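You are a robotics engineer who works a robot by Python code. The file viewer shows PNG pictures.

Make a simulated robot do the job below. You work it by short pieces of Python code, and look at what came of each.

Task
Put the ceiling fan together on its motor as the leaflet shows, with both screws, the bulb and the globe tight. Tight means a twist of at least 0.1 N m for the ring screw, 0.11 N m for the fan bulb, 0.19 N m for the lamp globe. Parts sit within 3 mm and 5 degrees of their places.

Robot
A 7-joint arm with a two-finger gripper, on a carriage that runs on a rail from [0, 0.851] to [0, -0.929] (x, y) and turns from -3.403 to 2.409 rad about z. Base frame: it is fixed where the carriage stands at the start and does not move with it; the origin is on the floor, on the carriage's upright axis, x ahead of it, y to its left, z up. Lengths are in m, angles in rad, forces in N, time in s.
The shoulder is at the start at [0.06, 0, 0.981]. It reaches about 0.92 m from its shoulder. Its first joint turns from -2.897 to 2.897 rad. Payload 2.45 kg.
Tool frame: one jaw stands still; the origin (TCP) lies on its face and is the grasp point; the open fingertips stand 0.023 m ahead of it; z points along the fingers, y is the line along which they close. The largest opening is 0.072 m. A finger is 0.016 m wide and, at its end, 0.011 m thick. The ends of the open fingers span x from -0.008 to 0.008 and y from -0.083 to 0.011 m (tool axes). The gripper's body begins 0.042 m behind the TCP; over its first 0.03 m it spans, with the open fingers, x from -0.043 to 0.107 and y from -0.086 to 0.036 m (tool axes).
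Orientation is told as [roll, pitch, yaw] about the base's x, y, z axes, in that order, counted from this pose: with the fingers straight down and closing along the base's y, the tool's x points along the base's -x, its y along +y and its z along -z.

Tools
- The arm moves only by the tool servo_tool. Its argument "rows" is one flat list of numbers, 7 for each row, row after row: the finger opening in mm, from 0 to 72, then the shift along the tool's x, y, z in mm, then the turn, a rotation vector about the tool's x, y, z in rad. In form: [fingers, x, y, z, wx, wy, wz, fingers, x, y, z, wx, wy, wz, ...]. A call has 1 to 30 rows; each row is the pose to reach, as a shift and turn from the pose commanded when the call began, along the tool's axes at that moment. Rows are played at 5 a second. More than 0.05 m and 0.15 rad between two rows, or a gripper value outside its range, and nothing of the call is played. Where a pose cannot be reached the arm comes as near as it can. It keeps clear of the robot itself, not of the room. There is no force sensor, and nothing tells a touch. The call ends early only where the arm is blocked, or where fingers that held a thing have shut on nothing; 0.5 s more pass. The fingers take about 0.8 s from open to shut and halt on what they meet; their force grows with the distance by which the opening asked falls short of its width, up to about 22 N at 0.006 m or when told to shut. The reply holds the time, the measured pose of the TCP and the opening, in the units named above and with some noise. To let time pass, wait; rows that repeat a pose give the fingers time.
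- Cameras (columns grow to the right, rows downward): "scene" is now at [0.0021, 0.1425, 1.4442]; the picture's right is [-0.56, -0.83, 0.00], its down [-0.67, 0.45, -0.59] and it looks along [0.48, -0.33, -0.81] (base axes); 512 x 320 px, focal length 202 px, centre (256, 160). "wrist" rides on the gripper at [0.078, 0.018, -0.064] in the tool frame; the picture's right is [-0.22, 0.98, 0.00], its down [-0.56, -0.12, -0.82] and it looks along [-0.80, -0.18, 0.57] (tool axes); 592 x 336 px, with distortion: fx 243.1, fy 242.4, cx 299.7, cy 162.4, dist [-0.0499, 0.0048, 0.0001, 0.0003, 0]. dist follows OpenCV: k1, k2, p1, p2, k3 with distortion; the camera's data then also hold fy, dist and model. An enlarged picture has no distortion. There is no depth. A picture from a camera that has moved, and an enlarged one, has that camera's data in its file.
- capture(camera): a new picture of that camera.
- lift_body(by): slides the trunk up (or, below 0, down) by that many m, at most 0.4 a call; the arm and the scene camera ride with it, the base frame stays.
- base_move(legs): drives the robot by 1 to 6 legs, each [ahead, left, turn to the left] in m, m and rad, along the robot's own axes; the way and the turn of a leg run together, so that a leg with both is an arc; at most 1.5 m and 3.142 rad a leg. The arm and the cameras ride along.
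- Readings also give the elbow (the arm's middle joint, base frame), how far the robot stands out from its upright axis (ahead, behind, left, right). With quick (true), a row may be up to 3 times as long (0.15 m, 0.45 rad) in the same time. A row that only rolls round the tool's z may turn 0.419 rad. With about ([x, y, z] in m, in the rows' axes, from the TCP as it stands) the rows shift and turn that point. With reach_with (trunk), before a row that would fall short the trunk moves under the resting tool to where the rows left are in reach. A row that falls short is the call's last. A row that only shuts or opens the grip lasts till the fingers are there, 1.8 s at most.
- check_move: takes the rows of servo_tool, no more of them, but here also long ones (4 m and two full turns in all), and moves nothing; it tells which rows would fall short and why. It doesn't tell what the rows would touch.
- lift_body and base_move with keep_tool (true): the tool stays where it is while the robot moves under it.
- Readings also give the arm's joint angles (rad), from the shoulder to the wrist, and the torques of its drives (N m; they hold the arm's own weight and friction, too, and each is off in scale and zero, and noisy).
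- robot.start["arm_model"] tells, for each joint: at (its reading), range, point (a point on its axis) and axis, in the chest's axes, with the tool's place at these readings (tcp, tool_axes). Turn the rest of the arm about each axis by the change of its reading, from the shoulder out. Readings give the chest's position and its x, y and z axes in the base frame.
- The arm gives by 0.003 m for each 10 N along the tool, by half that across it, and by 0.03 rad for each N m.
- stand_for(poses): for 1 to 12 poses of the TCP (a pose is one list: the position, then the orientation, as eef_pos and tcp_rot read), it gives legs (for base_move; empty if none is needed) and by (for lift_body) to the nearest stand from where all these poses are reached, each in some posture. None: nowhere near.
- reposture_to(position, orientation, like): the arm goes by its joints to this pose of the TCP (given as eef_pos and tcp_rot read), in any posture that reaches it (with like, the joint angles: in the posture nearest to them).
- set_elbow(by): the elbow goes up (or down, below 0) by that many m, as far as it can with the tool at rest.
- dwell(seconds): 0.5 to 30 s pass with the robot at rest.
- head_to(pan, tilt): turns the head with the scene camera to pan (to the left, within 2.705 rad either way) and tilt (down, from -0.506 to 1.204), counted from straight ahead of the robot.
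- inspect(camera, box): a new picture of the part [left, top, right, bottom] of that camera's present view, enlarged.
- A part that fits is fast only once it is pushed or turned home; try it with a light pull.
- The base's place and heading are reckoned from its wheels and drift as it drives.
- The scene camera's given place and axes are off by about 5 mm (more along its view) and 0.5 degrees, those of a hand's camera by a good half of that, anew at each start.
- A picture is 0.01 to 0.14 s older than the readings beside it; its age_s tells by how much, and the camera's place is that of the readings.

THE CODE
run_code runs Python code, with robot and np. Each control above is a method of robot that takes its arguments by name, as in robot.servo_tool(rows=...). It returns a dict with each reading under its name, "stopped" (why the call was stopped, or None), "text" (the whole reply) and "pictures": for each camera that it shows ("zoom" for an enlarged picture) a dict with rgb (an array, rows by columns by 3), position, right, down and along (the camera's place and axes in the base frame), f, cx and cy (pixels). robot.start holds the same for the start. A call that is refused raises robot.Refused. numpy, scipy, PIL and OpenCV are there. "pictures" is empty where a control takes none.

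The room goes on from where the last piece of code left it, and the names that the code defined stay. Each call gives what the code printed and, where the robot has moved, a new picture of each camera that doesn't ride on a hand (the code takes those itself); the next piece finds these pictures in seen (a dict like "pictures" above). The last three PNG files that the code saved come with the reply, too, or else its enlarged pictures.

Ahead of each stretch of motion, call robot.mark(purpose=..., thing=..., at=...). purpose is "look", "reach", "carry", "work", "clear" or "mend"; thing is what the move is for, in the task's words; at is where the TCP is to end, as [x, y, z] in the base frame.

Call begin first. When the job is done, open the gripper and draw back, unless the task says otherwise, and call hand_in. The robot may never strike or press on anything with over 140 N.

Request:
begin()

```text
The code runs in /workdir/runs/start0.
time: 0.0
eef_pos: [0.1474, -0.4011, 1.1617]
tcp_rot: [0.0, -0.001, -0.002]
grip_width: 0.072
joint angles: [1.356, 0.119, 0.0, 1.681, -0.476, 1.602, -1.833]
joint torques: [1.14, -11.47, -0.32, -8.35, 0.03, -0.12, -0.11]
elbow: [0.0767, -0.0839, 1.3792]
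trunk travel left (down, up): [-0.464, 0.126]
robot x, y, heading: [-0.001, 0.0008, -0.001]
stands out: [0.218, 0.228, 1.061, 1.139]
chest position: [-0.0009, -0.0004, 0.9818]
chest axes: [[1.0, 0.0, 0.0], [0.0, 1.0, 0.0], [0.0, 0.0, 1.0]]
head pan, tilt: [-0.595, 0.946]
at 0 s; pictures: scene
```

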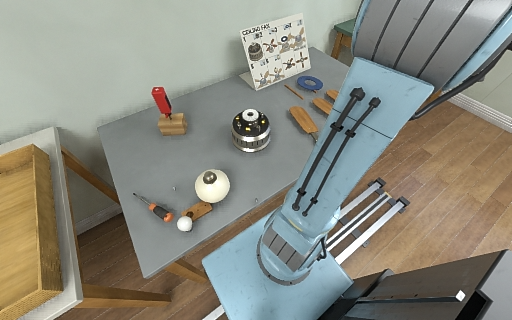

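```python
import json
print(robot.start.keys())
print(robot.start['arm_model'])
print(robot.start['text'])
from PIL import Image
def save(p,name):
    Image.fromarray(p['rgb']).save(name)
r=robot.inspect(camera='scene',box=[230,5,330,100])
print(r['text']); z=r['pictures']['zoom']; print({k:v for k,v in z.items() if k!='rgb'}, z['rgb'].shape)
save(z,'a.png')
r=robot.inspect(camera='scene',box=[215,60,355,165]); save(r['pictures']['zoom'],'b.png')
r=robot.inspect(camera='scene',box=[120,150,270,250]); save(r['pictures']['zoom'],'c.png')
```

```text
dict_keys(['stopped', 'text', 'time', 'eef_pos', 'tcp_rot', 'grip_width', 'joint angles', 'joint torques', 'elbow', 'trunk travel left (down, up)', 'robot x, y, heading', 'stands out', 'chest position', 'chest axes', 'head pan, tilt', 'pictures', 'arm_model'])
{'at': [1.35577, 0.11903, -0.00035, 1.68023, -0.47613, 1.60204, -1.83207], 'range': [[-2.86234, 2.86234], [-1.46608, 2.05949], [-2.56563, 2.56563], [0.03491, 2.56563], [-2.86234, 2.86234], [-2.86234, 2.86234], [-3.00197, 3.00197]], 'point': [[0.06, 0.0, -0.1684], [0.06, 0.0, 0.0], [0.0631, -0.0141, 0.1209], [0.0784, -0.0842, 0.3985], [0.1017, -0.1914, 0.4123], [0.1475, -0.4011, 0.3624], [0.1475, -0.4011, 0.2924]], 'axis': [[0.0, 0.0, -1.0], [0.977, 0.2134, 0.0], [0.0253, -0.1159, 0.9929], [0.977, 0.213, 0.0], [0.2075, -0.9517, -0.2264], [0.8366, -0.2242, -0.4998], [0.0003, -0.0003, -1.0]], 'slides': [False, False, False, False, False, False, False], 'tcp': [0.1475, -0.4012, 0.1808], 'tool_axes': [[-1.0, 0.0005, -0.0003], [0.0005, 1.0, -0.0003], [0.0003, -0.0003, -1.0]]}
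time: 0.0
eef_pos: [0.1474, -0.4011, 1.1617]
tcp_rot: [0.0, -0.001, -0.002]
grip_width: 0.072
joint angles: [1.356, 0.119, 0.0, 1.681, -0.476, 1.602, -1.833]
joint torques: [1.14, -11.47, -0.32, -8.35, 0.03, -0.12, -0.11]
elbow: [0.0767, -0.0839, 1.3792]
trunk travel left (down, up): [-0.464, 0.126]
robot x, y, heading: [-0.001, 0.0008, -0.001]
stands out: [0.218, 0.228, 1.061, 1.139]
chest position: [-0.0009, -0.0004, 0.9818]
chest axes: [[1.0, 0.0, 0.0], [0.0, 1.0, 0.0], [0.0, 0.0, 1.0]]
head pan, tilt: [-0.595, 0.946]
3.37 times; it has an f, cx and cy of its own
{'position': array([0.0021, 0.1425, 1.4442]), 'right': array([-0.5609, -0.8279,  0.    ]), 'down': array([-0.6711,  0.4547, -0.5855]), 'along': array([ 0.4848, -0.3284, -0.8107]), 'f': 679.3, 'cx': 175.2, 'cy': 522.1, 'age_s': 0.046} (320, 512, 3)
at 0 s; pictures: a.png, b.png, c.png
```

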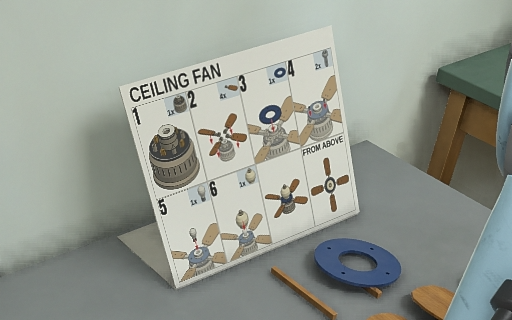

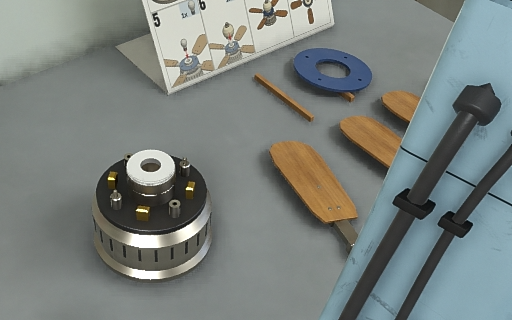

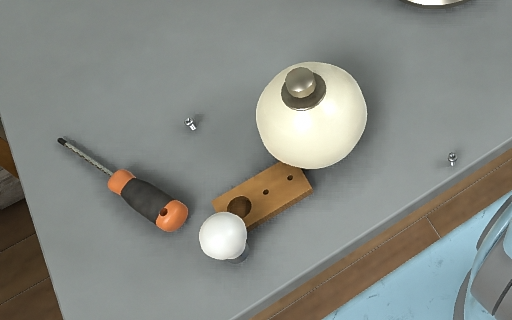

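```python
def insp(box,cam='scene',name=None,scale=2):
    r=robot.inspect(camera=cam,box=list(box)); z=r['pictures']['zoom']
    if name:
        im=Image.fromarray(z['rgb']); im=im.resize((im.width*scale,im.height*scale),Image.LANCZOS); im.save(name)
    return z
z1=insp([238,24,292,58],name='a.png')
z2=insp([266,18,320,52],name='b.png')
z3=insp([252,50,316,90],name='c.png')
```

```text
at 0 s; pictures: a.png, b.png, c.png
```

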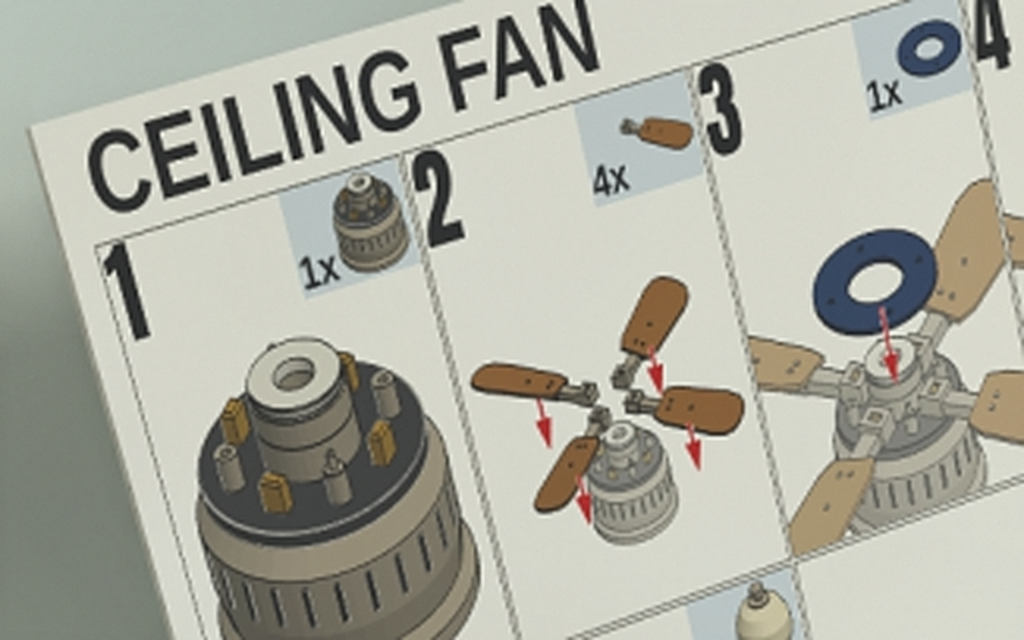

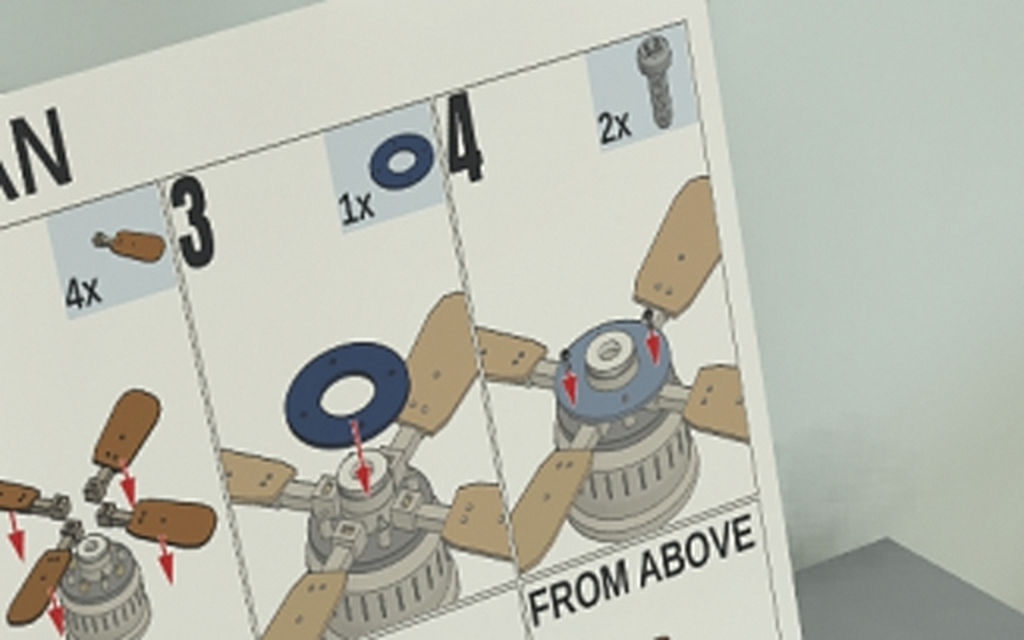

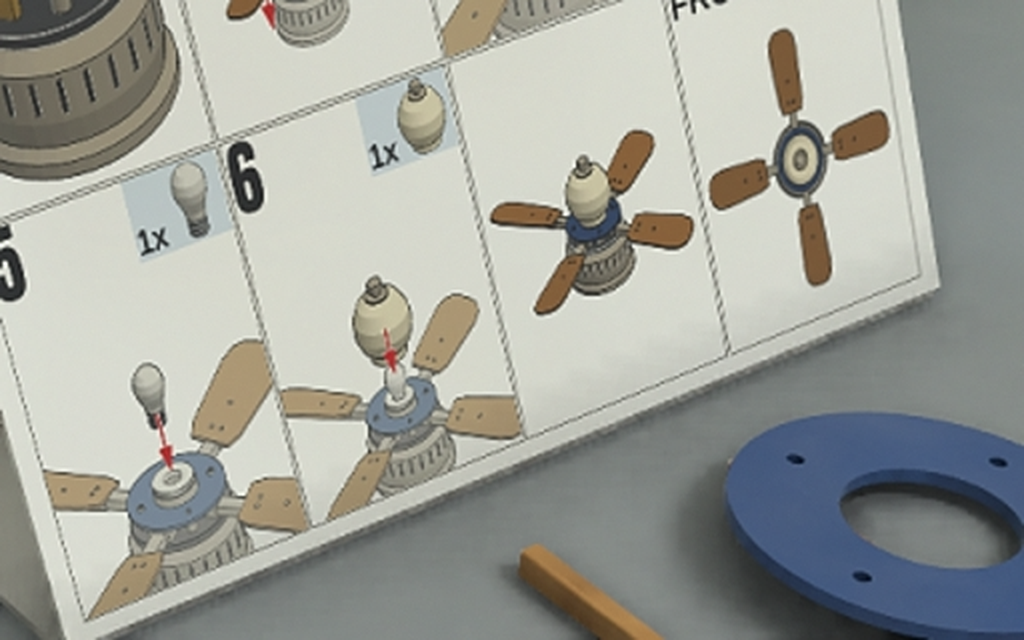

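```python
z1=insp([215,100,295,155],name='a.png')
z2=insp([130,80,210,140],name='b.png')
z3=insp([155,185,235,240],name='c.png')
print(z1['f'],z2['f'])
```

```text
1173.3 1075.5
at 0 s; pictures: a.png, b.png, c.png
```

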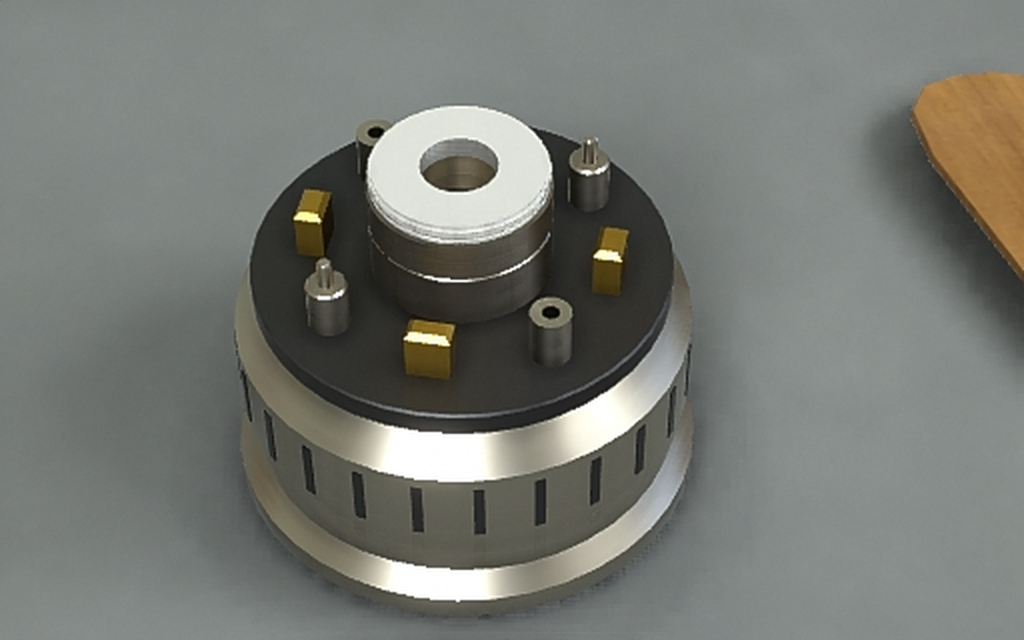

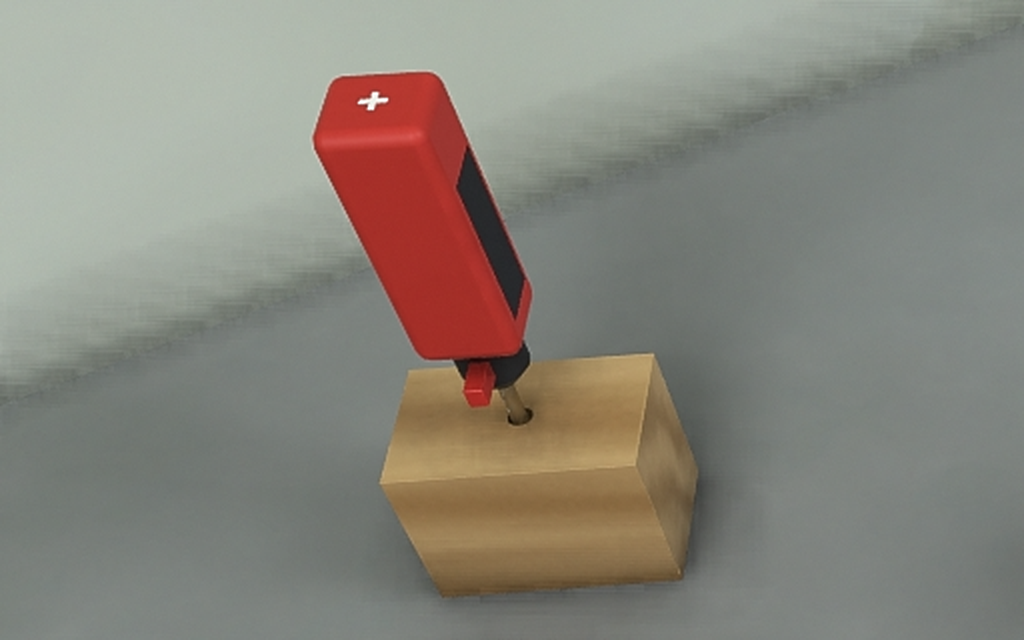

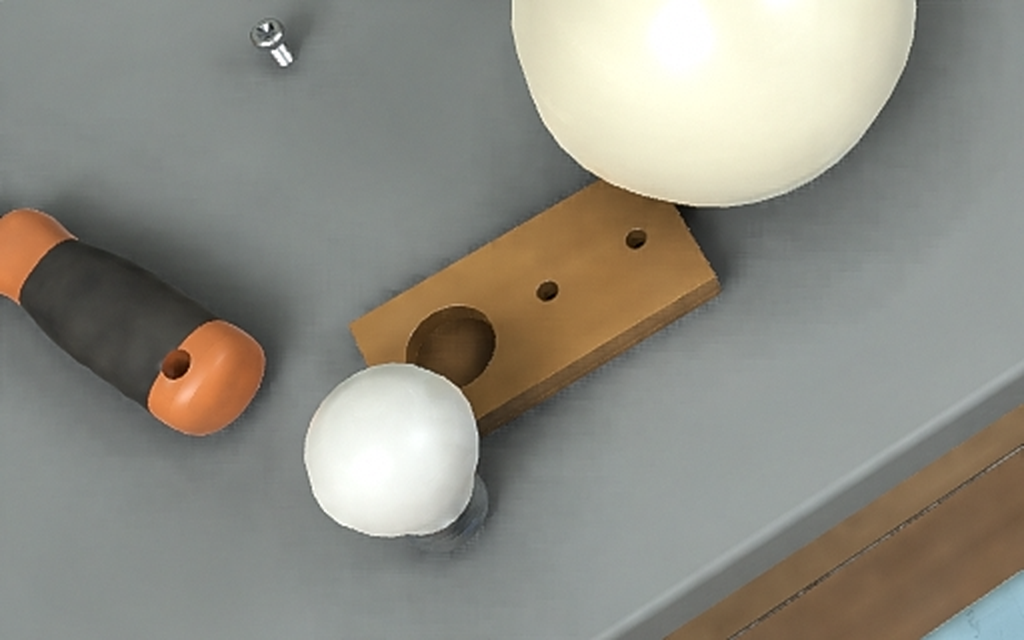

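```python
r=robot.capture(camera='wrist'); w=r['pictures']['wrist']; print({k:v for k,v in w.items() if k!='rgb'})
Image.fromarray(w['rgb']).resize((1184,672),Image.LANCZOS).save('a.png')
z2=insp([125,180,185,225],name='b.png')
z3=insp([275,68,355,145],name='c.png')
```

```text
{'position': array([ 0.0685, -0.3832,  1.2271]), 'right': array([ 2.193e-01,  9.756e-01, -3.000e-04]), 'down': array([ 0.5593, -0.1255,  0.8195]), 'along': array([ 0.7994, -0.1799, -0.5731]), 'f': 243.1, 'cx': 299.7, 'cy': 162.4, 'fy': 242.4, 'dist': array([-0.0499,  0.0048,  0.0001,  0.0003,  0.    ]), 'model': 'radial', 'age_s': 0.033}
at 0 s; pictures: a.png, b.png, c.png
```

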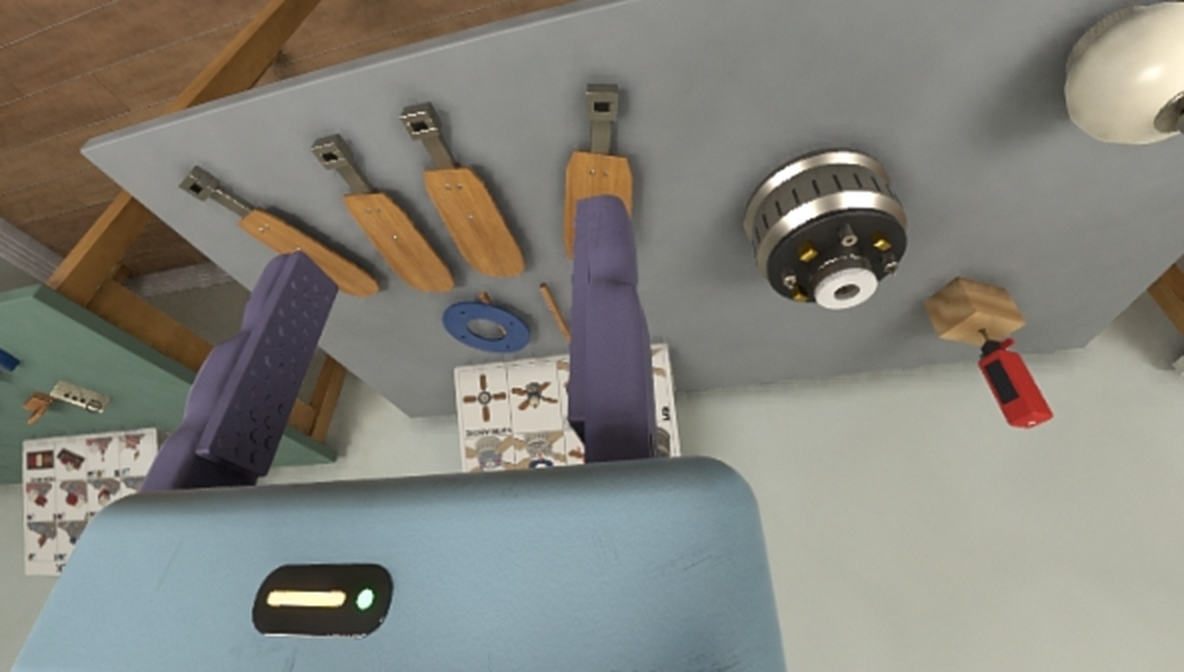

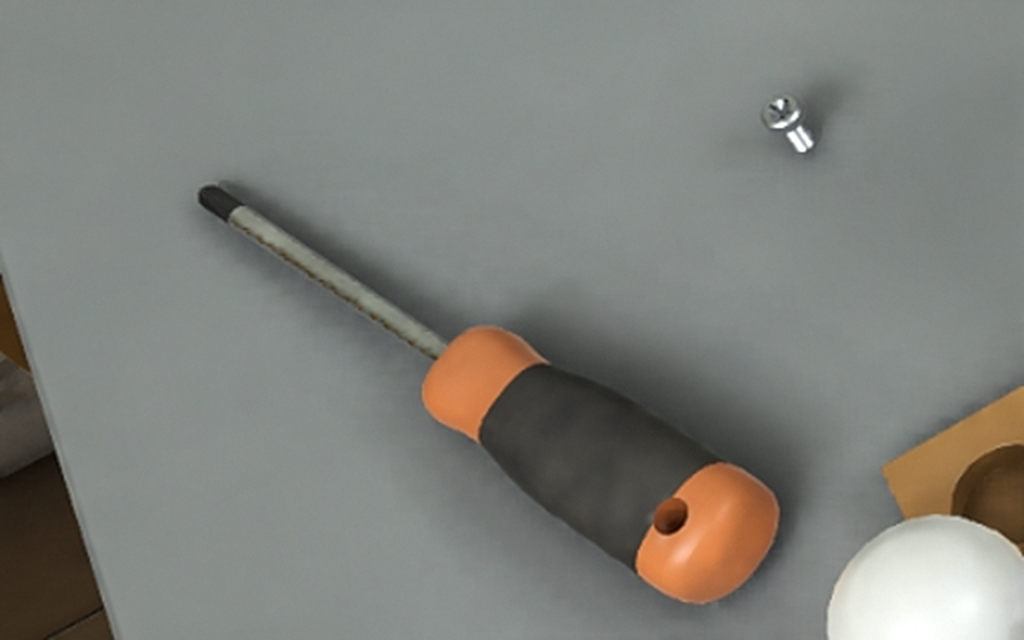

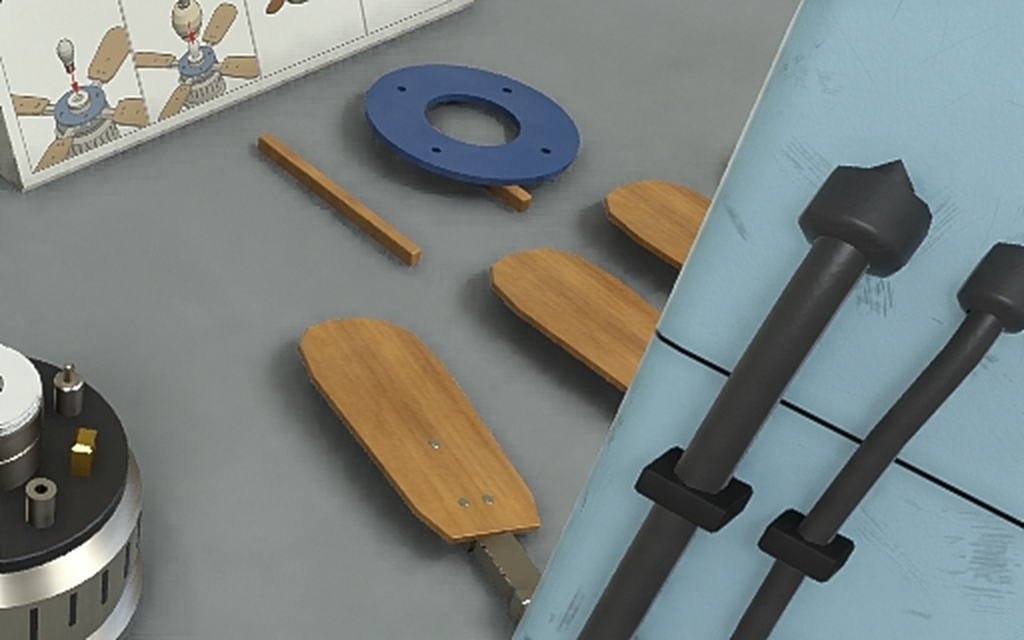

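```python
import cv2, pickle
from PIL import ImageDraw
from scipy.spatial.transform import Rotation as Rot
from scipy.optimize import least_squares
np.set_printoptions(precision=4,suppress=True,linewidth=160)
P={}
def snap(key,box,cam='scene',name=None,scale=2):
    z=insp(box,cam,name,scale); P[key]=z; return z
def ray(p,u,v):
    fx=p['f']; fy=p.get('fy',fx)
    if p.get('dist') is not None:
        K=np.array([[fx,0,p['cx']],[0,fy,p['cy']],[0,0,1.]])
        x,y=cv2.undistortPoints(np.array([[[u,v]]],float),K,np.array(p['dist']))[0,0]
    else: x,y=(u-p['cx'])/fx,(v-p['cy'])/fy
    d=x*np.array(p['right'])+y*np.array(p['down'])+np.array(p['along'])
    return np.array(p['position']),d/np.linalg.norm(d)
def onz(p,u,v,z,s=2):
    o,d=ray(p,u/s,v/s); return o+d*(z-o[2])/d[2]
def proj(p,X,s=2):
    X=np.atleast_2d(X)-np.array(p['position'])
    x=X@np.array(p['right']);y=X@np.array(p['down']);zz=X@np.array(p['along'])
    x=x/zz;y=y/zz
    if p.get('dist') is not None:
        k1,k2,p1,p2,k3=p['dist'];r2=x*x+y*y;k=1+k1*r2+k2*r2*r2
        x,y=x*k+2*p1*x*y+p2*(r2+2*x*x),y*k+p1*(r2+2*y*y)+2*p2*x*y
    return np.stack([x*p['f']+p['cx'],y*p.get('fy',p['f'])+p['cy']],1)*s
def tri(obs,s=2):
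    A=np.zeros((3,3));b=np.zeros(3);L=[]
    for p,u,v in obs:
        o,d=ray(p,u/s,v/s);M=np.eye(3)-np.outer(d,d);A+=M;b+=M@o;L.append((o,M))
    X=np.linalg.solve(A,b);return X,[round(1000*np.linalg.norm(M@(X-o)),2) for o,M in L]
snap('w0_motor',[360,65,470,165],'wrist','a.png')
snap('w0_bl',[80,35,330,160],'wrist','b.png')
snap('w0_drv',[450,130,550,220],'wrist','c.png')
```

```text
at 0 s; pictures: a.png, b.png, c.png
```

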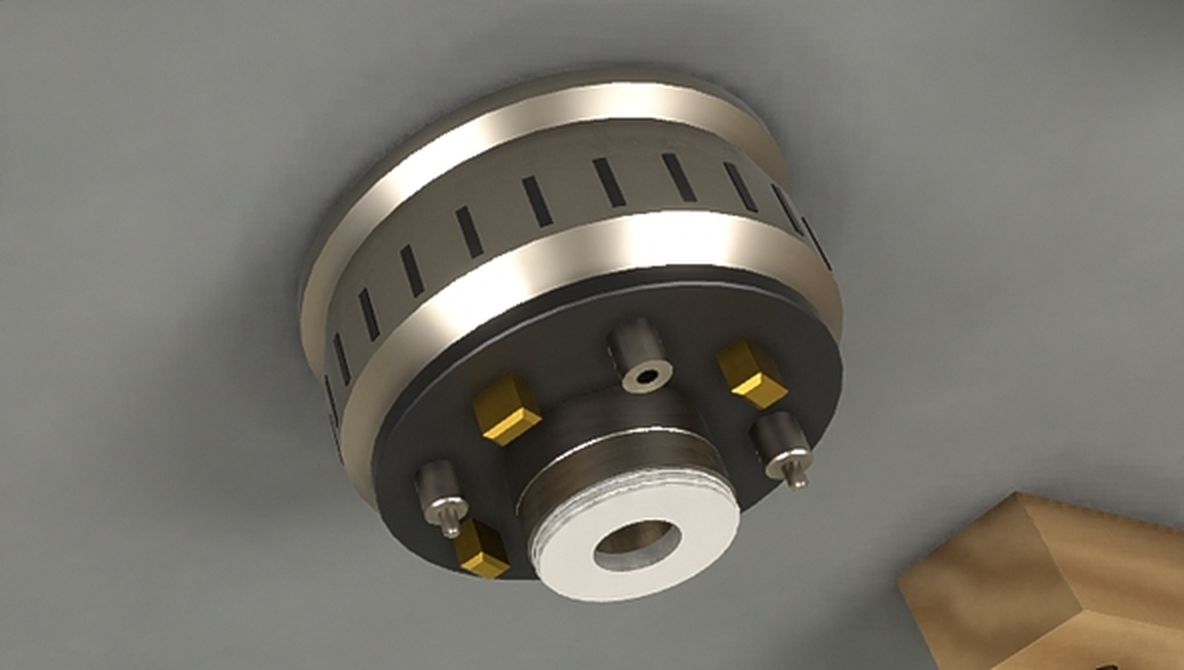

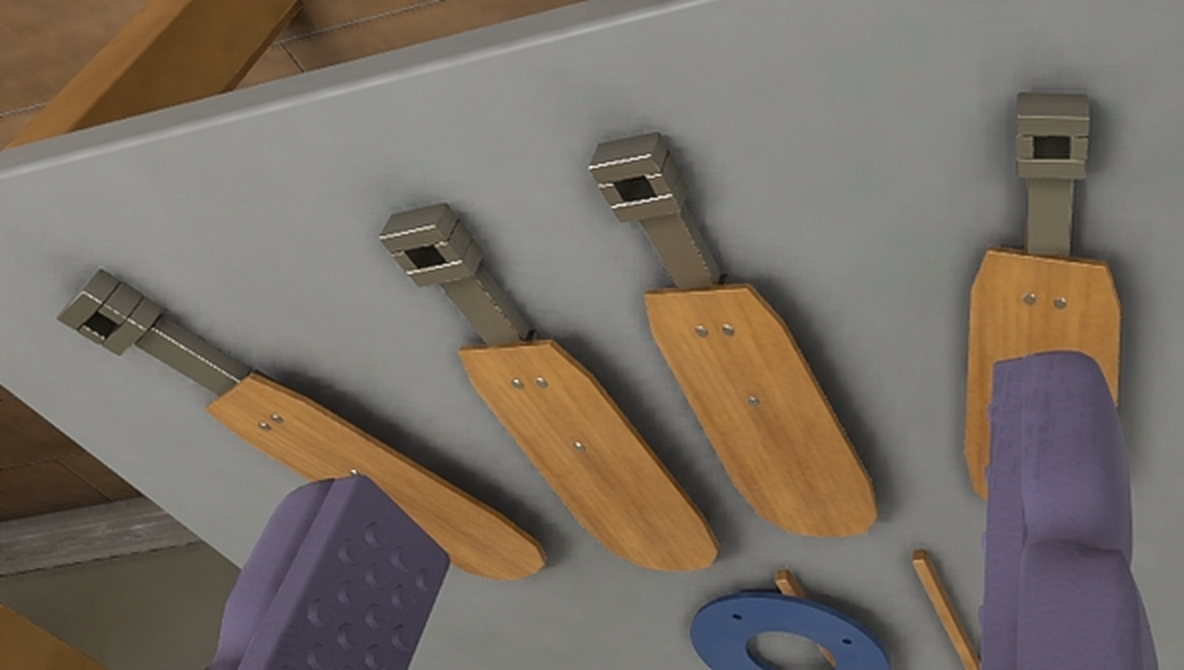

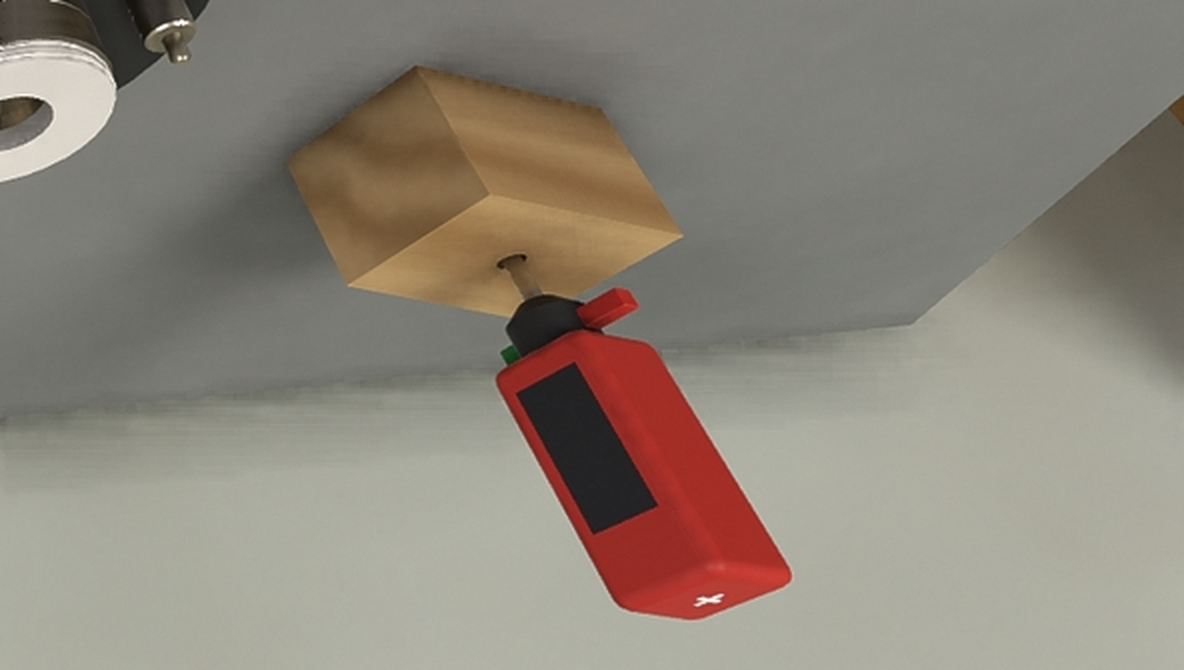

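```python
snap('s0_motor',[215,100,295,155]); snap('s0_drv',[130,80,210,140]); snap('s0_bl',[275,68,355,145]); snap('s0_bulb',[155,185,235,240]); snap('s0_scr',[125,180,185,225])
S,W=P['s0_motor'],P['w0_motor']
for n,a,b in [('boss near',(550,312),(647,375)),('pin L',(324,262),(798,484)),('pin R',(590,141),(451,533)),('socket',(459,164),(637,545)),('post front',(430,329),(769,391)),('post right',(612,243),(511,427))]:
    print(n,*tri([(S,*a),(W,*b)]))
S,W=P['s0_drv'],P['w0_drv']
for n,a,b in [('cross',(373,101),(708,600)),('hole',(520,416),(511,261)),('blk top',(637,466),(490,194)),('blk bot',(682,579),(418,66)),('blk top2',(381,484),(683,236)),('bot2',(443,596),(601,108)),('top3',(654,353),(348,286))]:
    print(n,*tri([(S,*a),(W,*b)]))
S,W=P['s0_bl'],P['w0_bl']
for n,a,b in [('riv1',(464,503),(1060,302)),('riv2',(488,499),(1030,298)),('c1',(452,543),(1107,262)),('c2',(540,524),(988,251)),('stick',(414,253),(920,556)),('rh',(436,150),(847,641)),('rh2',(545,151),(738,617))]:
    print(n,*tri([(S,*a),(W,*b)]))
snap('w0_b1',[255,35,350,100],'wrist','a.png')
snap('w0_ring',[205,130,300,185],'wrist','b.png')
snap('s0_scr2',[230,180,290,220],'scene','c.png')
```

```text
boss near [ 0.492  -0.2002  0.8522] [np.float64(1.45), np.float64(1.45)]
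pin L [ 0.5497 -0.1427  0.8616] [np.float64(1.56), np.float64(1.56)]
pin R [ 0.5508 -0.2585  0.861 ] [np.float64(2.43), np.float64(2.43)]
socket [ 0.5496 -0.2002  0.8787] [np.float64(1.77), np.float64(1.77)]
post front [ 0.5073 -0.1597  0.8537] [np.float64(1.34), np.float64(1.34)]
post right [ 0.5104 -0.2402  0.8502] [np.float64(1.76), np.float64(1.76)]
cross [0.8028 0.0765 0.9608] [np.float64(3.74), np.float64(3.74)]
hole [0.8048 0.0756 0.8017] [np.float64(3.41), np.float64(3.41)]
blk top [0.7467 0.0454 0.8021] [np.float64(3.42), np.float64(3.42)]
blk bot [0.7471 0.0459 0.7321] [np.float64(3.25), np.float64(3.25)]
blk top2 [0.7979 0.1388 0.8021] [np.float64(3.93), np.float64(3.93)]
bot2 [0.7983 0.1387 0.7314] [np.float64(3.34), np.float64(3.34)]
top3 [0.8096 0.0119 0.8025] [np.float64(3.47), np.float64(3.47)]
riv1 [ 0.4311 -0.4572  0.7466] [np.float64(0.73), np.float64(0.73)]
riv2 [ 0.4266 -0.4724  0.7448] [np.float64(0.61), np.float64(0.61)]
c1 [ 0.4107 -0.4284  0.7485] [np.float64(0.95), np.float64(0.95)]
c2 [ 0.3979 -0.4878  0.7395] [np.float64(0.41), np.float64(0.41)]
stick [ 0.6296 -0.6002  0.7347] [np.float64(0.56), np.float64(0.56)]
rh [ 0.6983 -0.6796  0.7464] [np.float64(2.23), np.float64(2.23)]
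rh2 [ 0.6639 -0.7544  0.7365] [np.float64(2.2), np.float64(2.2)]
at 0 s; pictures: a.png, b.png, c.png
```

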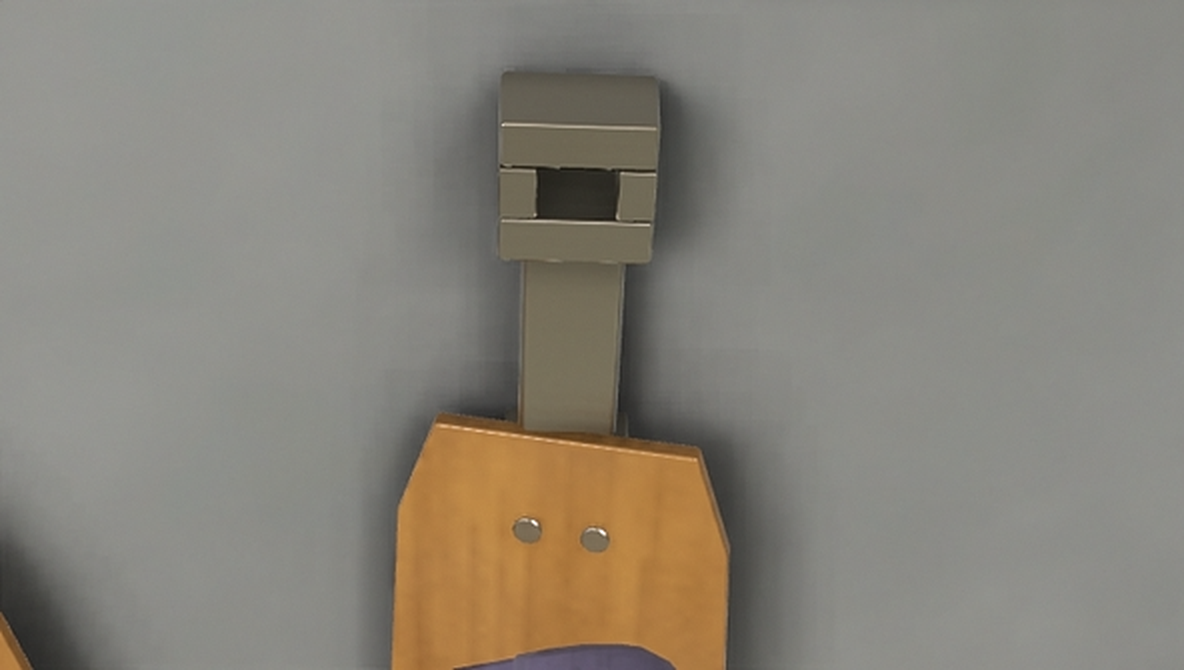

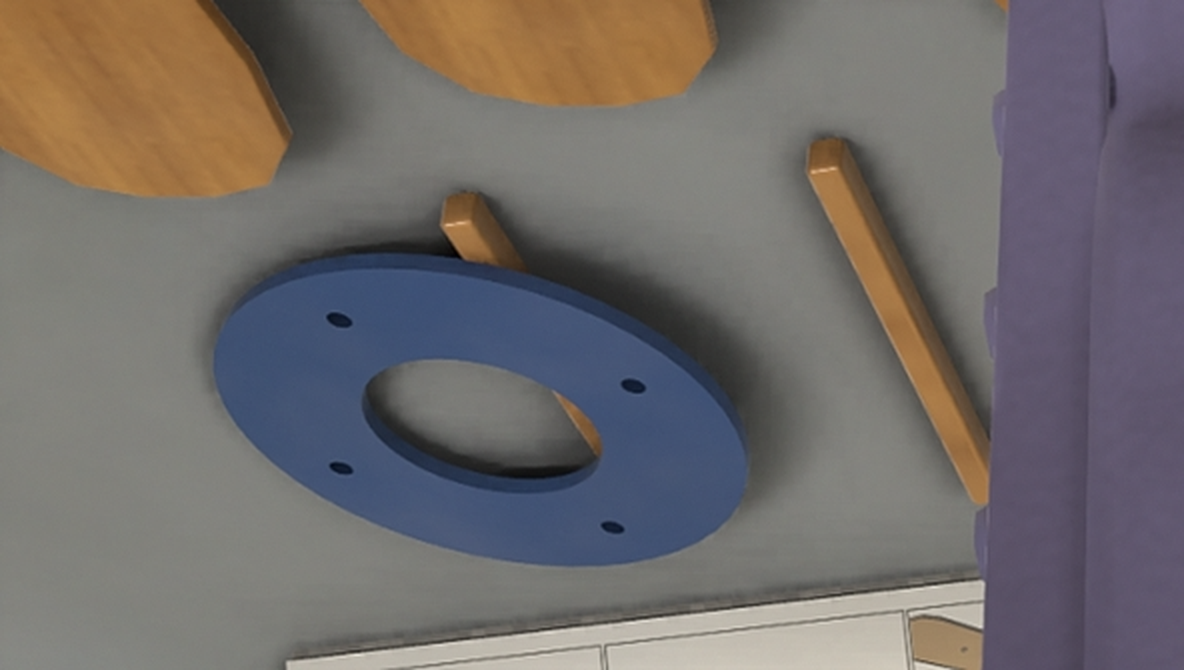

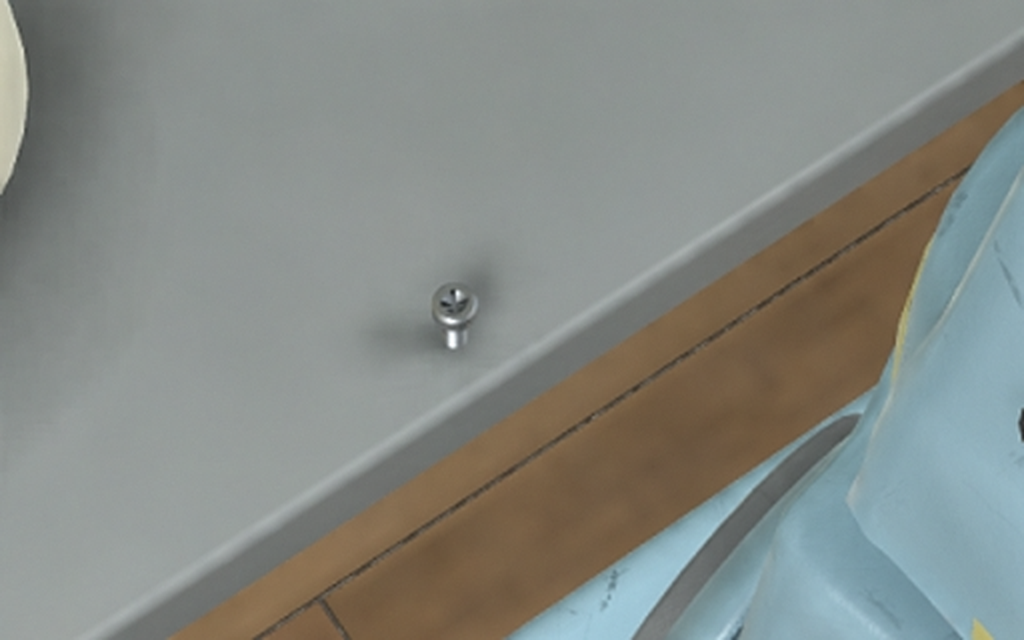

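```python
ZT=0.729
W=P['w0_bl']
for n,e,t in [('b1',(1052,147),(1045,300)),('b2',(634,188),(838,535)),('b3',(424,257),(680,570)),('b4',(98,324),(525,577))]:
    a=onz(W,*e,ZT+0.018); b=onz(W,*t,ZT+0.013); print(n,a,b,np.linalg.norm(a-b),np.degrees(np.arctan2(b[1]-a[1],b[0]-a[0])))
S=P['s0_bl']
print('b1 tip',onz(S,325,322,ZT+0.013),'leaflet',onz(S,22,190,ZT),onz(S,470,3,ZT))
print('stick1',onz(S,265,140,ZT+0.01),onz(S,414,253,ZT+0.01),'stick2',onz(S,524,197,ZT+0.01))
W=P['w0_ring']
for a,b in [((436,150),(633,385)),((545,151),(339,320)),((506,91),(341,467)),((402,89),(612,527)),((524,197),(456,226)),((414,253),(823,171))]:
    print('ringhole',*tri([(S,*a),(W,*b)]))
S0=robot.start['pictures']['scene']
for n,uv,z in [('globe top',(209,177),0.87),('globe mid',(212,186),0.80),('bulb',(184.5,223.5),0.79),('c1',(145,278),ZT),('c2',(97,128),ZT),('c3',(312,47),ZT),('leaf top L',(239,31),0.95),('leaf top R',(302,13),0.95)]:
    print(n,onz(S0,*uv,z,1))
print('screw1',onz(P['s0_scr'],803,146,ZT),'screw2',onz(P['s0_scr2'],455,342,ZT),'bulb base',onz(P['s0_bulb'],447,512,ZT))
print('table corner',onz(w,82,150,ZT))
print('leaf top', tri([(S0,2*256.5,2*90.5),(w,668,343)]))
R=[robot.capture(camera='wrist') for i in range(12)]
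print(R[0].keys()); print(R[0]['text'])
snap('s0_globe',[175,160,250,210],'scene','a.png')
snap('w0_globe',[500,0,592,80],'wrist','b.png')
snap('w0_fing',[250,85,350,145],'wrist','c.png')
```

```text
b1 [ 0.3461 -0.4428  0.747 ] [ 0.4325 -0.4656  0.742 ] 0.08953570320516631 -14.790559768474655
b2 [ 0.3224 -0.643   0.747 ] [ 0.5887 -0.6445  0.742 ] 0.2662888694100188 -0.34129169367168743
b3 [ 0.3339 -0.7671  0.747 ] [ 0.5998 -0.7673  0.742 ] 0.26595181272682267 -0.03975609063634946
b4 [ 0.3319 -0.9672  0.747 ] [ 0.5829 -0.8788  0.742 ] 0.2661237585990683 19.404381159754852
b1 tip [ 0.602  -0.4979  0.742 ] leaflet [ 0.8401 -0.4255  0.729 ] [ 0.842  -0.8508  0.729 ]
stick1 [ 0.7798 -0.5931  0.739 ] [ 0.6251 -0.5951  0.739 ] stick2 [ 0.6284 -0.6987  0.739 ]
ringhole [ 0.6986 -0.68    0.746 ] [np.float64(2.11), np.float64(2.11)]
ringhole [ 0.6652 -0.7562  0.7349] [np.float64(2.03), np.float64(2.03)]
ringhole [ 0.7409 -0.7927  0.7298] [np.float64(2.52), np.float64(2.52)]
ringhole [ 0.7731 -0.7158  0.742 ] [np.float64(2.72), np.float64(2.72)]
ringhole [ 0.6363 -0.7086  0.7322] [np.float64(1.5), np.float64(1.5)]
ringhole [ 0.6322 -0.6025  0.7342] [np.float64(2.3), np.float64(2.3)]
globe top [0.3753 0.0776 0.87  ]
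globe mid [0.3806 0.0777 0.8   ]
bulb [0.3127 0.2137 0.79  ]
c1 [0.2507 0.3864 0.729 ]
c2 [1.0318 0.3937 0.729 ]
c3 [ 1.0468 -1.0621  0.729 ]
leaf top L [ 1.0911 -0.4799  0.95  ]
leaf top R [ 1.0909 -0.9497  0.95  ]
screw1 [0.4861 0.1986 0.729 ] screw2 [ 0.2679 -0.0395  0.729 ] bulb base [0.3136 0.2136 0.729 ]
table corner [ 0.2565 -1.0784  0.729 ]
leaf top (array([ 0.8347, -0.4249,  0.737 ]), [np.float64(1.79), np.float64(1.79)])
dict_keys(['stopped', 'text', 'taken', 'pictures'])
taken
at 0 s; pictures: a.png, b.png, c.png
```

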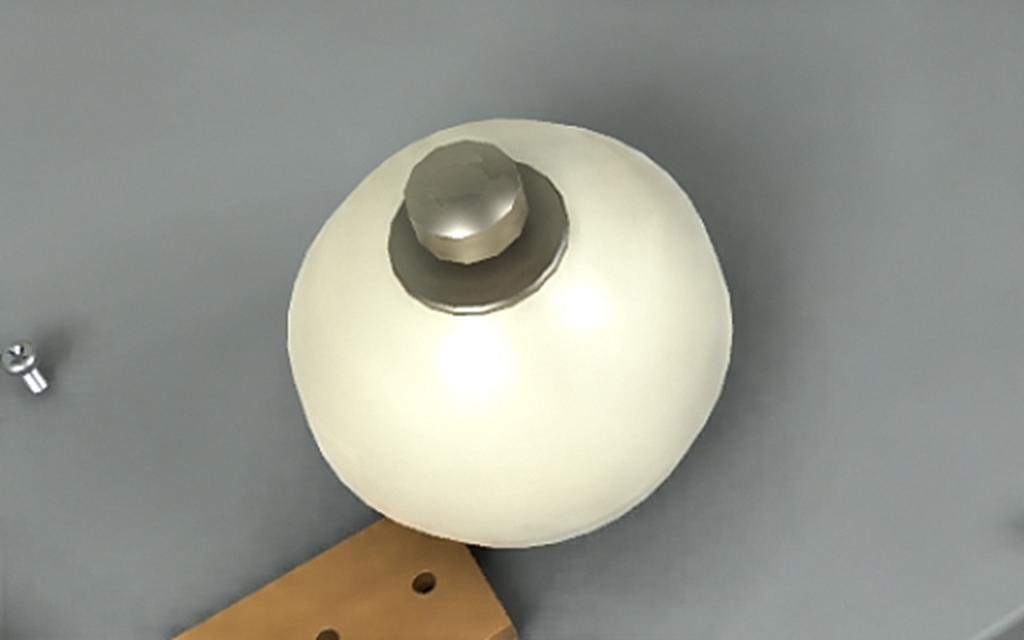

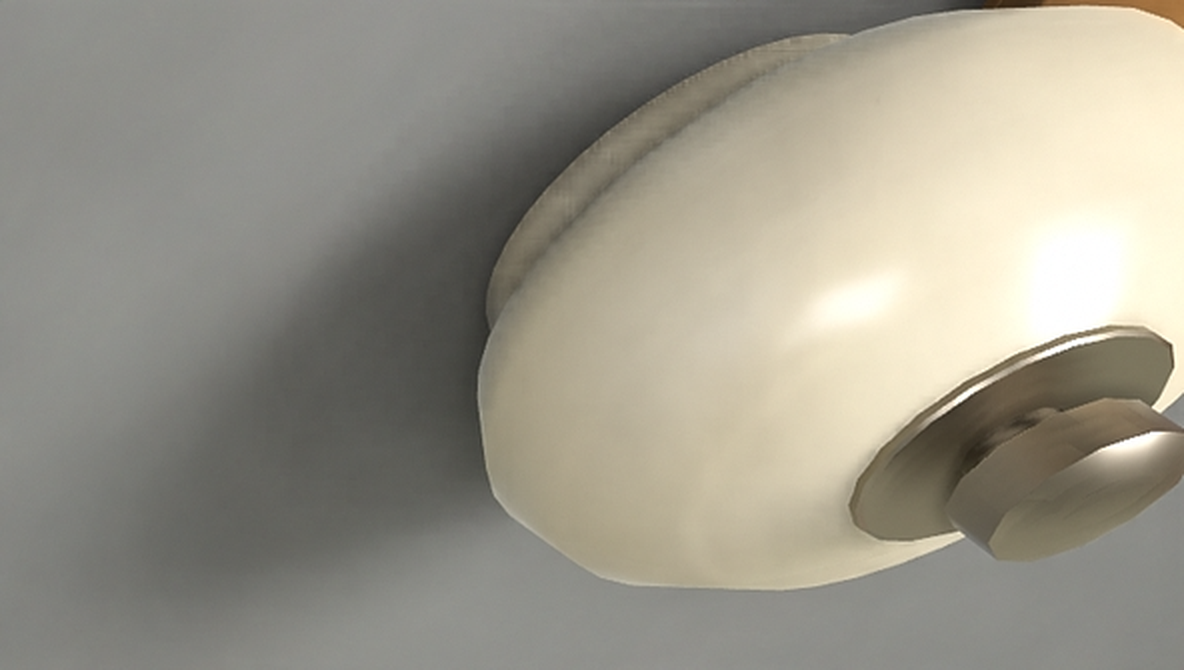

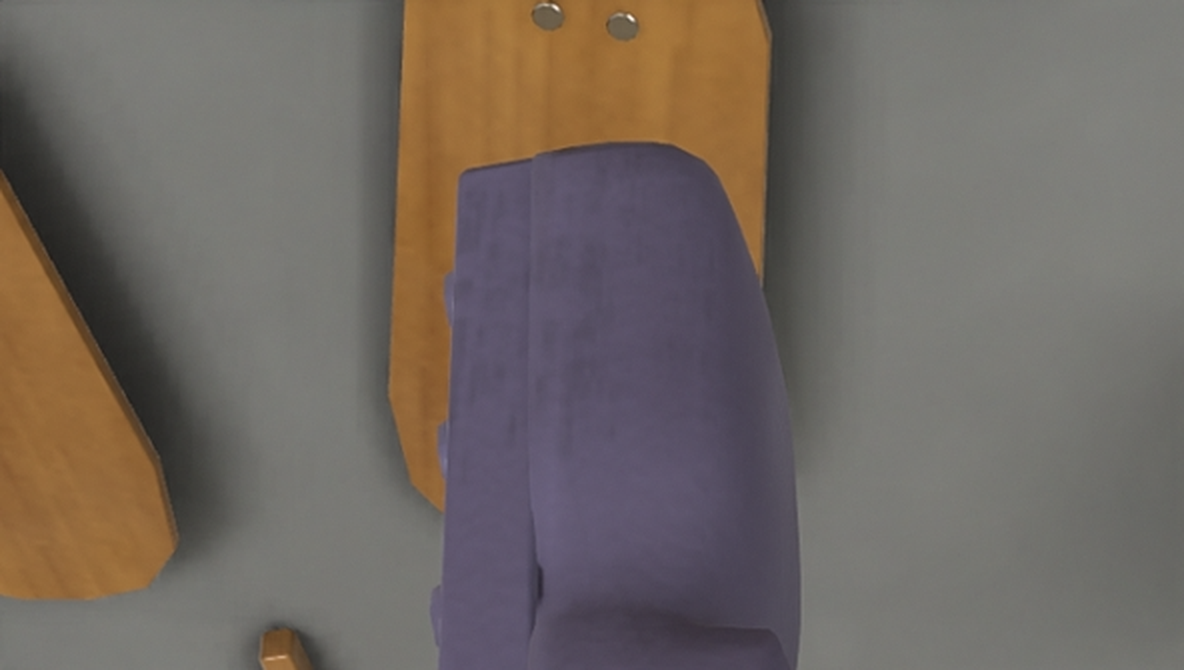

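```python
print(np.std([r['pictures']['wrist']['position'] for r in R],0),np.std([r['pictures']['wrist']['along'] for r in R],0))
AM=robot.start['arm_model']
R0=np.diag([-1.,1,-1])
def rpy2R(rpy): return Rot.from_euler('xyz',rpy).as_matrix()@R0
def R2rpy(Rm): return Rot.from_matrix(Rm@R0.T).as_euler('xyz')
def Ryaw(y): return rpy2R([0,0,y])
def fk(q,chest=(0,0,0.9818),full=False):
    pts=np.array(AM['point']+[AM['tcp']]); ax=np.array(AM['axis']); ax/=np.linalg.norm(ax,axis=1)[:,None]
    Rt=np.array(AM['tool_axes']).T
    for i in range(7):
        Rm=Rot.from_rotvec(ax[i]*(q[i]-AM['at'][i])).as_matrix()
        pts[i+1:]=(pts[i+1:]-pts[i])@Rm.T+pts[i]; ax[i+1:]=ax[i+1:]@Rm.T; Rt=Rm@Rt
    pts=pts+np.array(chest)
    return (pts,ax,Rt) if full else (pts[-1],Rt)
LIM=np.array(AM['range'])
def ik(p,Rm,q0,chest):
    q0=np.clip(np.array(q0,float),LIM[:,0]+1e-3,LIM[:,1]-1e-3)
    def f(q):
        a,b=fk(q,chest); return np.r_[(a-p)*5,Rot.from_matrix(b@Rm.T).as_rotvec(),0.003*(q-q0),0.01*q[2]]
    s=least_squares(f,q0,bounds=(LIM[:,0],LIM[:,1])); return s.x,np.linalg.norm(s.fun[:6])
q0=robot.start['joint angles']
for by in (-0.42,-0.5):
  for cz in (0.98,):
    ch=(0,by,cz); print('base',by,cz)
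    q=np.array(q0); q[0]=0;q[6]=-0.47
    for n,p,y in [('b1',(0.39,-0.45,0.755),-0.22),('b2',(0.365,-0.64,0.755),0),('b4',(0.37,-0.95,0.755),0.34),('p45',(0.62,-0.13,0.86),0.785),('p135',(0.48,-0.13,0.86),2.356),('p-45',(0.62,-0.27,0.86),-0.785),('p-135',(0.48,-0.27,0.86),-2.356),('ring',(0.66,-0.70,0.76),0)]:
        print(n,*ik(np.array(p),Ryaw(y),q,ch))
print(robot.stand_for(poses=[[0.39,-0.45,0.755,0,0,-0.22],[0.37,-0.95,0.755,0,0,0.34],[0.62,-0.13,0.86,0,0,0.785],[0.62,-0.13,0.95,0,0,0.785],[0.48,-0.13,0.86,0,0,2.356]])['text'])
p0=np.array(robot.start['eef_pos']);Rs=rpy2R(robot.start['tcp_rot'])
print('cam in tool',Rs.T@(w['position']-p0),Rs.T@w['right'],Rs.T@w['down'],Rs.T@w['along'])
print(proj(P['w0_fing'],[p0+Rs@np.array(v) for v in [(0.008,0,0.023),(0.008,0.011,0.023),(0.008,0,0),(-0.008,0,0.023)]]))
print(proj(P['w0_bl'],[p0+Rs@np.array(v) for v in [(0.008,-0.072,0.023),(-0.008,-0.072,0.023)]]))
snap('w0_fing2',[65,115,185,250],'wrist','a.png')
snap('w0_fing3',[250,90,360,240],'wrist','b.png')
```

```text
[0. 0. 0.] [0. 0. 0.]
base -0.42 0.98
b1 [ 0.091   0.7165  0.0006  2.4323  0.0629 -0.0082  0.0706] 3.894280074539551e-05
b2 [ 0.6594  0.7392  0.0424  2.2903 -0.2832  0.1342 -0.4137] 3.0311534850734684e-05
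b4 [ 1.0703  1.0402  0.0508  1.3723 -0.2885  0.8507 -1.5584] 2.3362733806680463e-05
p45 [-0.458   0.9122  0.0372  1.2772 -0.3388  1.1164 -0.586 ] 6.1148842567892155e-06
p135 [-0.5056  0.6736  0.1394  1.8144 -0.3415  0.7711 -1.8299] 2.4768673085797727e-05
p-45 [-0.2875  0.7991 -0.0415  1.5269 -0.2118  0.9526  0.763 ] 2.2412102961668774e-05
p-135 [-0.4741  0.5712 -0.1708  2.0487  0.0218  0.6211  2.3707] 6.146115491576588e-05
ring [ 0.4428  1.1419  0.0133  1.1032 -0.297   1.0485 -0.7091] 1.0798918828083779e-05
base -0.5 0.98
b1 [-0.1504  0.7174  0.0001  2.4248  0.1821 -0.0004  0.1885] 4.0162429609119674e-05
b2 [ 0.4314  0.718   0.0015  2.4191 -0.2194  0.0054 -0.2136] 3.490708218688093e-05
b4 [ 1.0129  0.9236  0.0681  1.6781 -0.2669  0.6304 -1.3834] 2.7489191192362934e-05
p45 [-0.5704  1.0238  0.0307  1.0313 -0.3861  1.28   -0.5414] 1.2440113602682504e-05
p135 [-0.6398  0.7625  0.1271  1.6152 -0.3628  0.8997 -1.7707] 1.9951918960684095e-05
p-45 [-0.4125  0.8536 -0.0393  1.4066 -0.2379  1.0313  0.871 ] 2.2216525650622038e-05
p-135 [-0.6222  0.6226 -0.1641  1.932  -0.0103  0.6968  2.5244] 6.026515851824634e-05
ring [ 0.3287  1.0699  0.0132  1.2773 -0.2611  0.9264 -0.5558] 9.194435867074569e-06
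legs: [[0.0002, -0.3745, 0.0]]
by: 0.0
cam in tool [ 0.0789  0.0177 -0.0655] [-0.2173  0.976   0.0005] [-0.5604 -0.1244 -0.8189] [-0.7992 -0.1783  0.5739]
[[542.9304 121.8134]
 [807.0375  74.6873]
 [536.4667 539.8966]
 [623.1744 393.3221]]
[[406.314  452.6816]
 [494.2813 542.6573]]
at 0 s; pictures: scene, a.png, b.png
```

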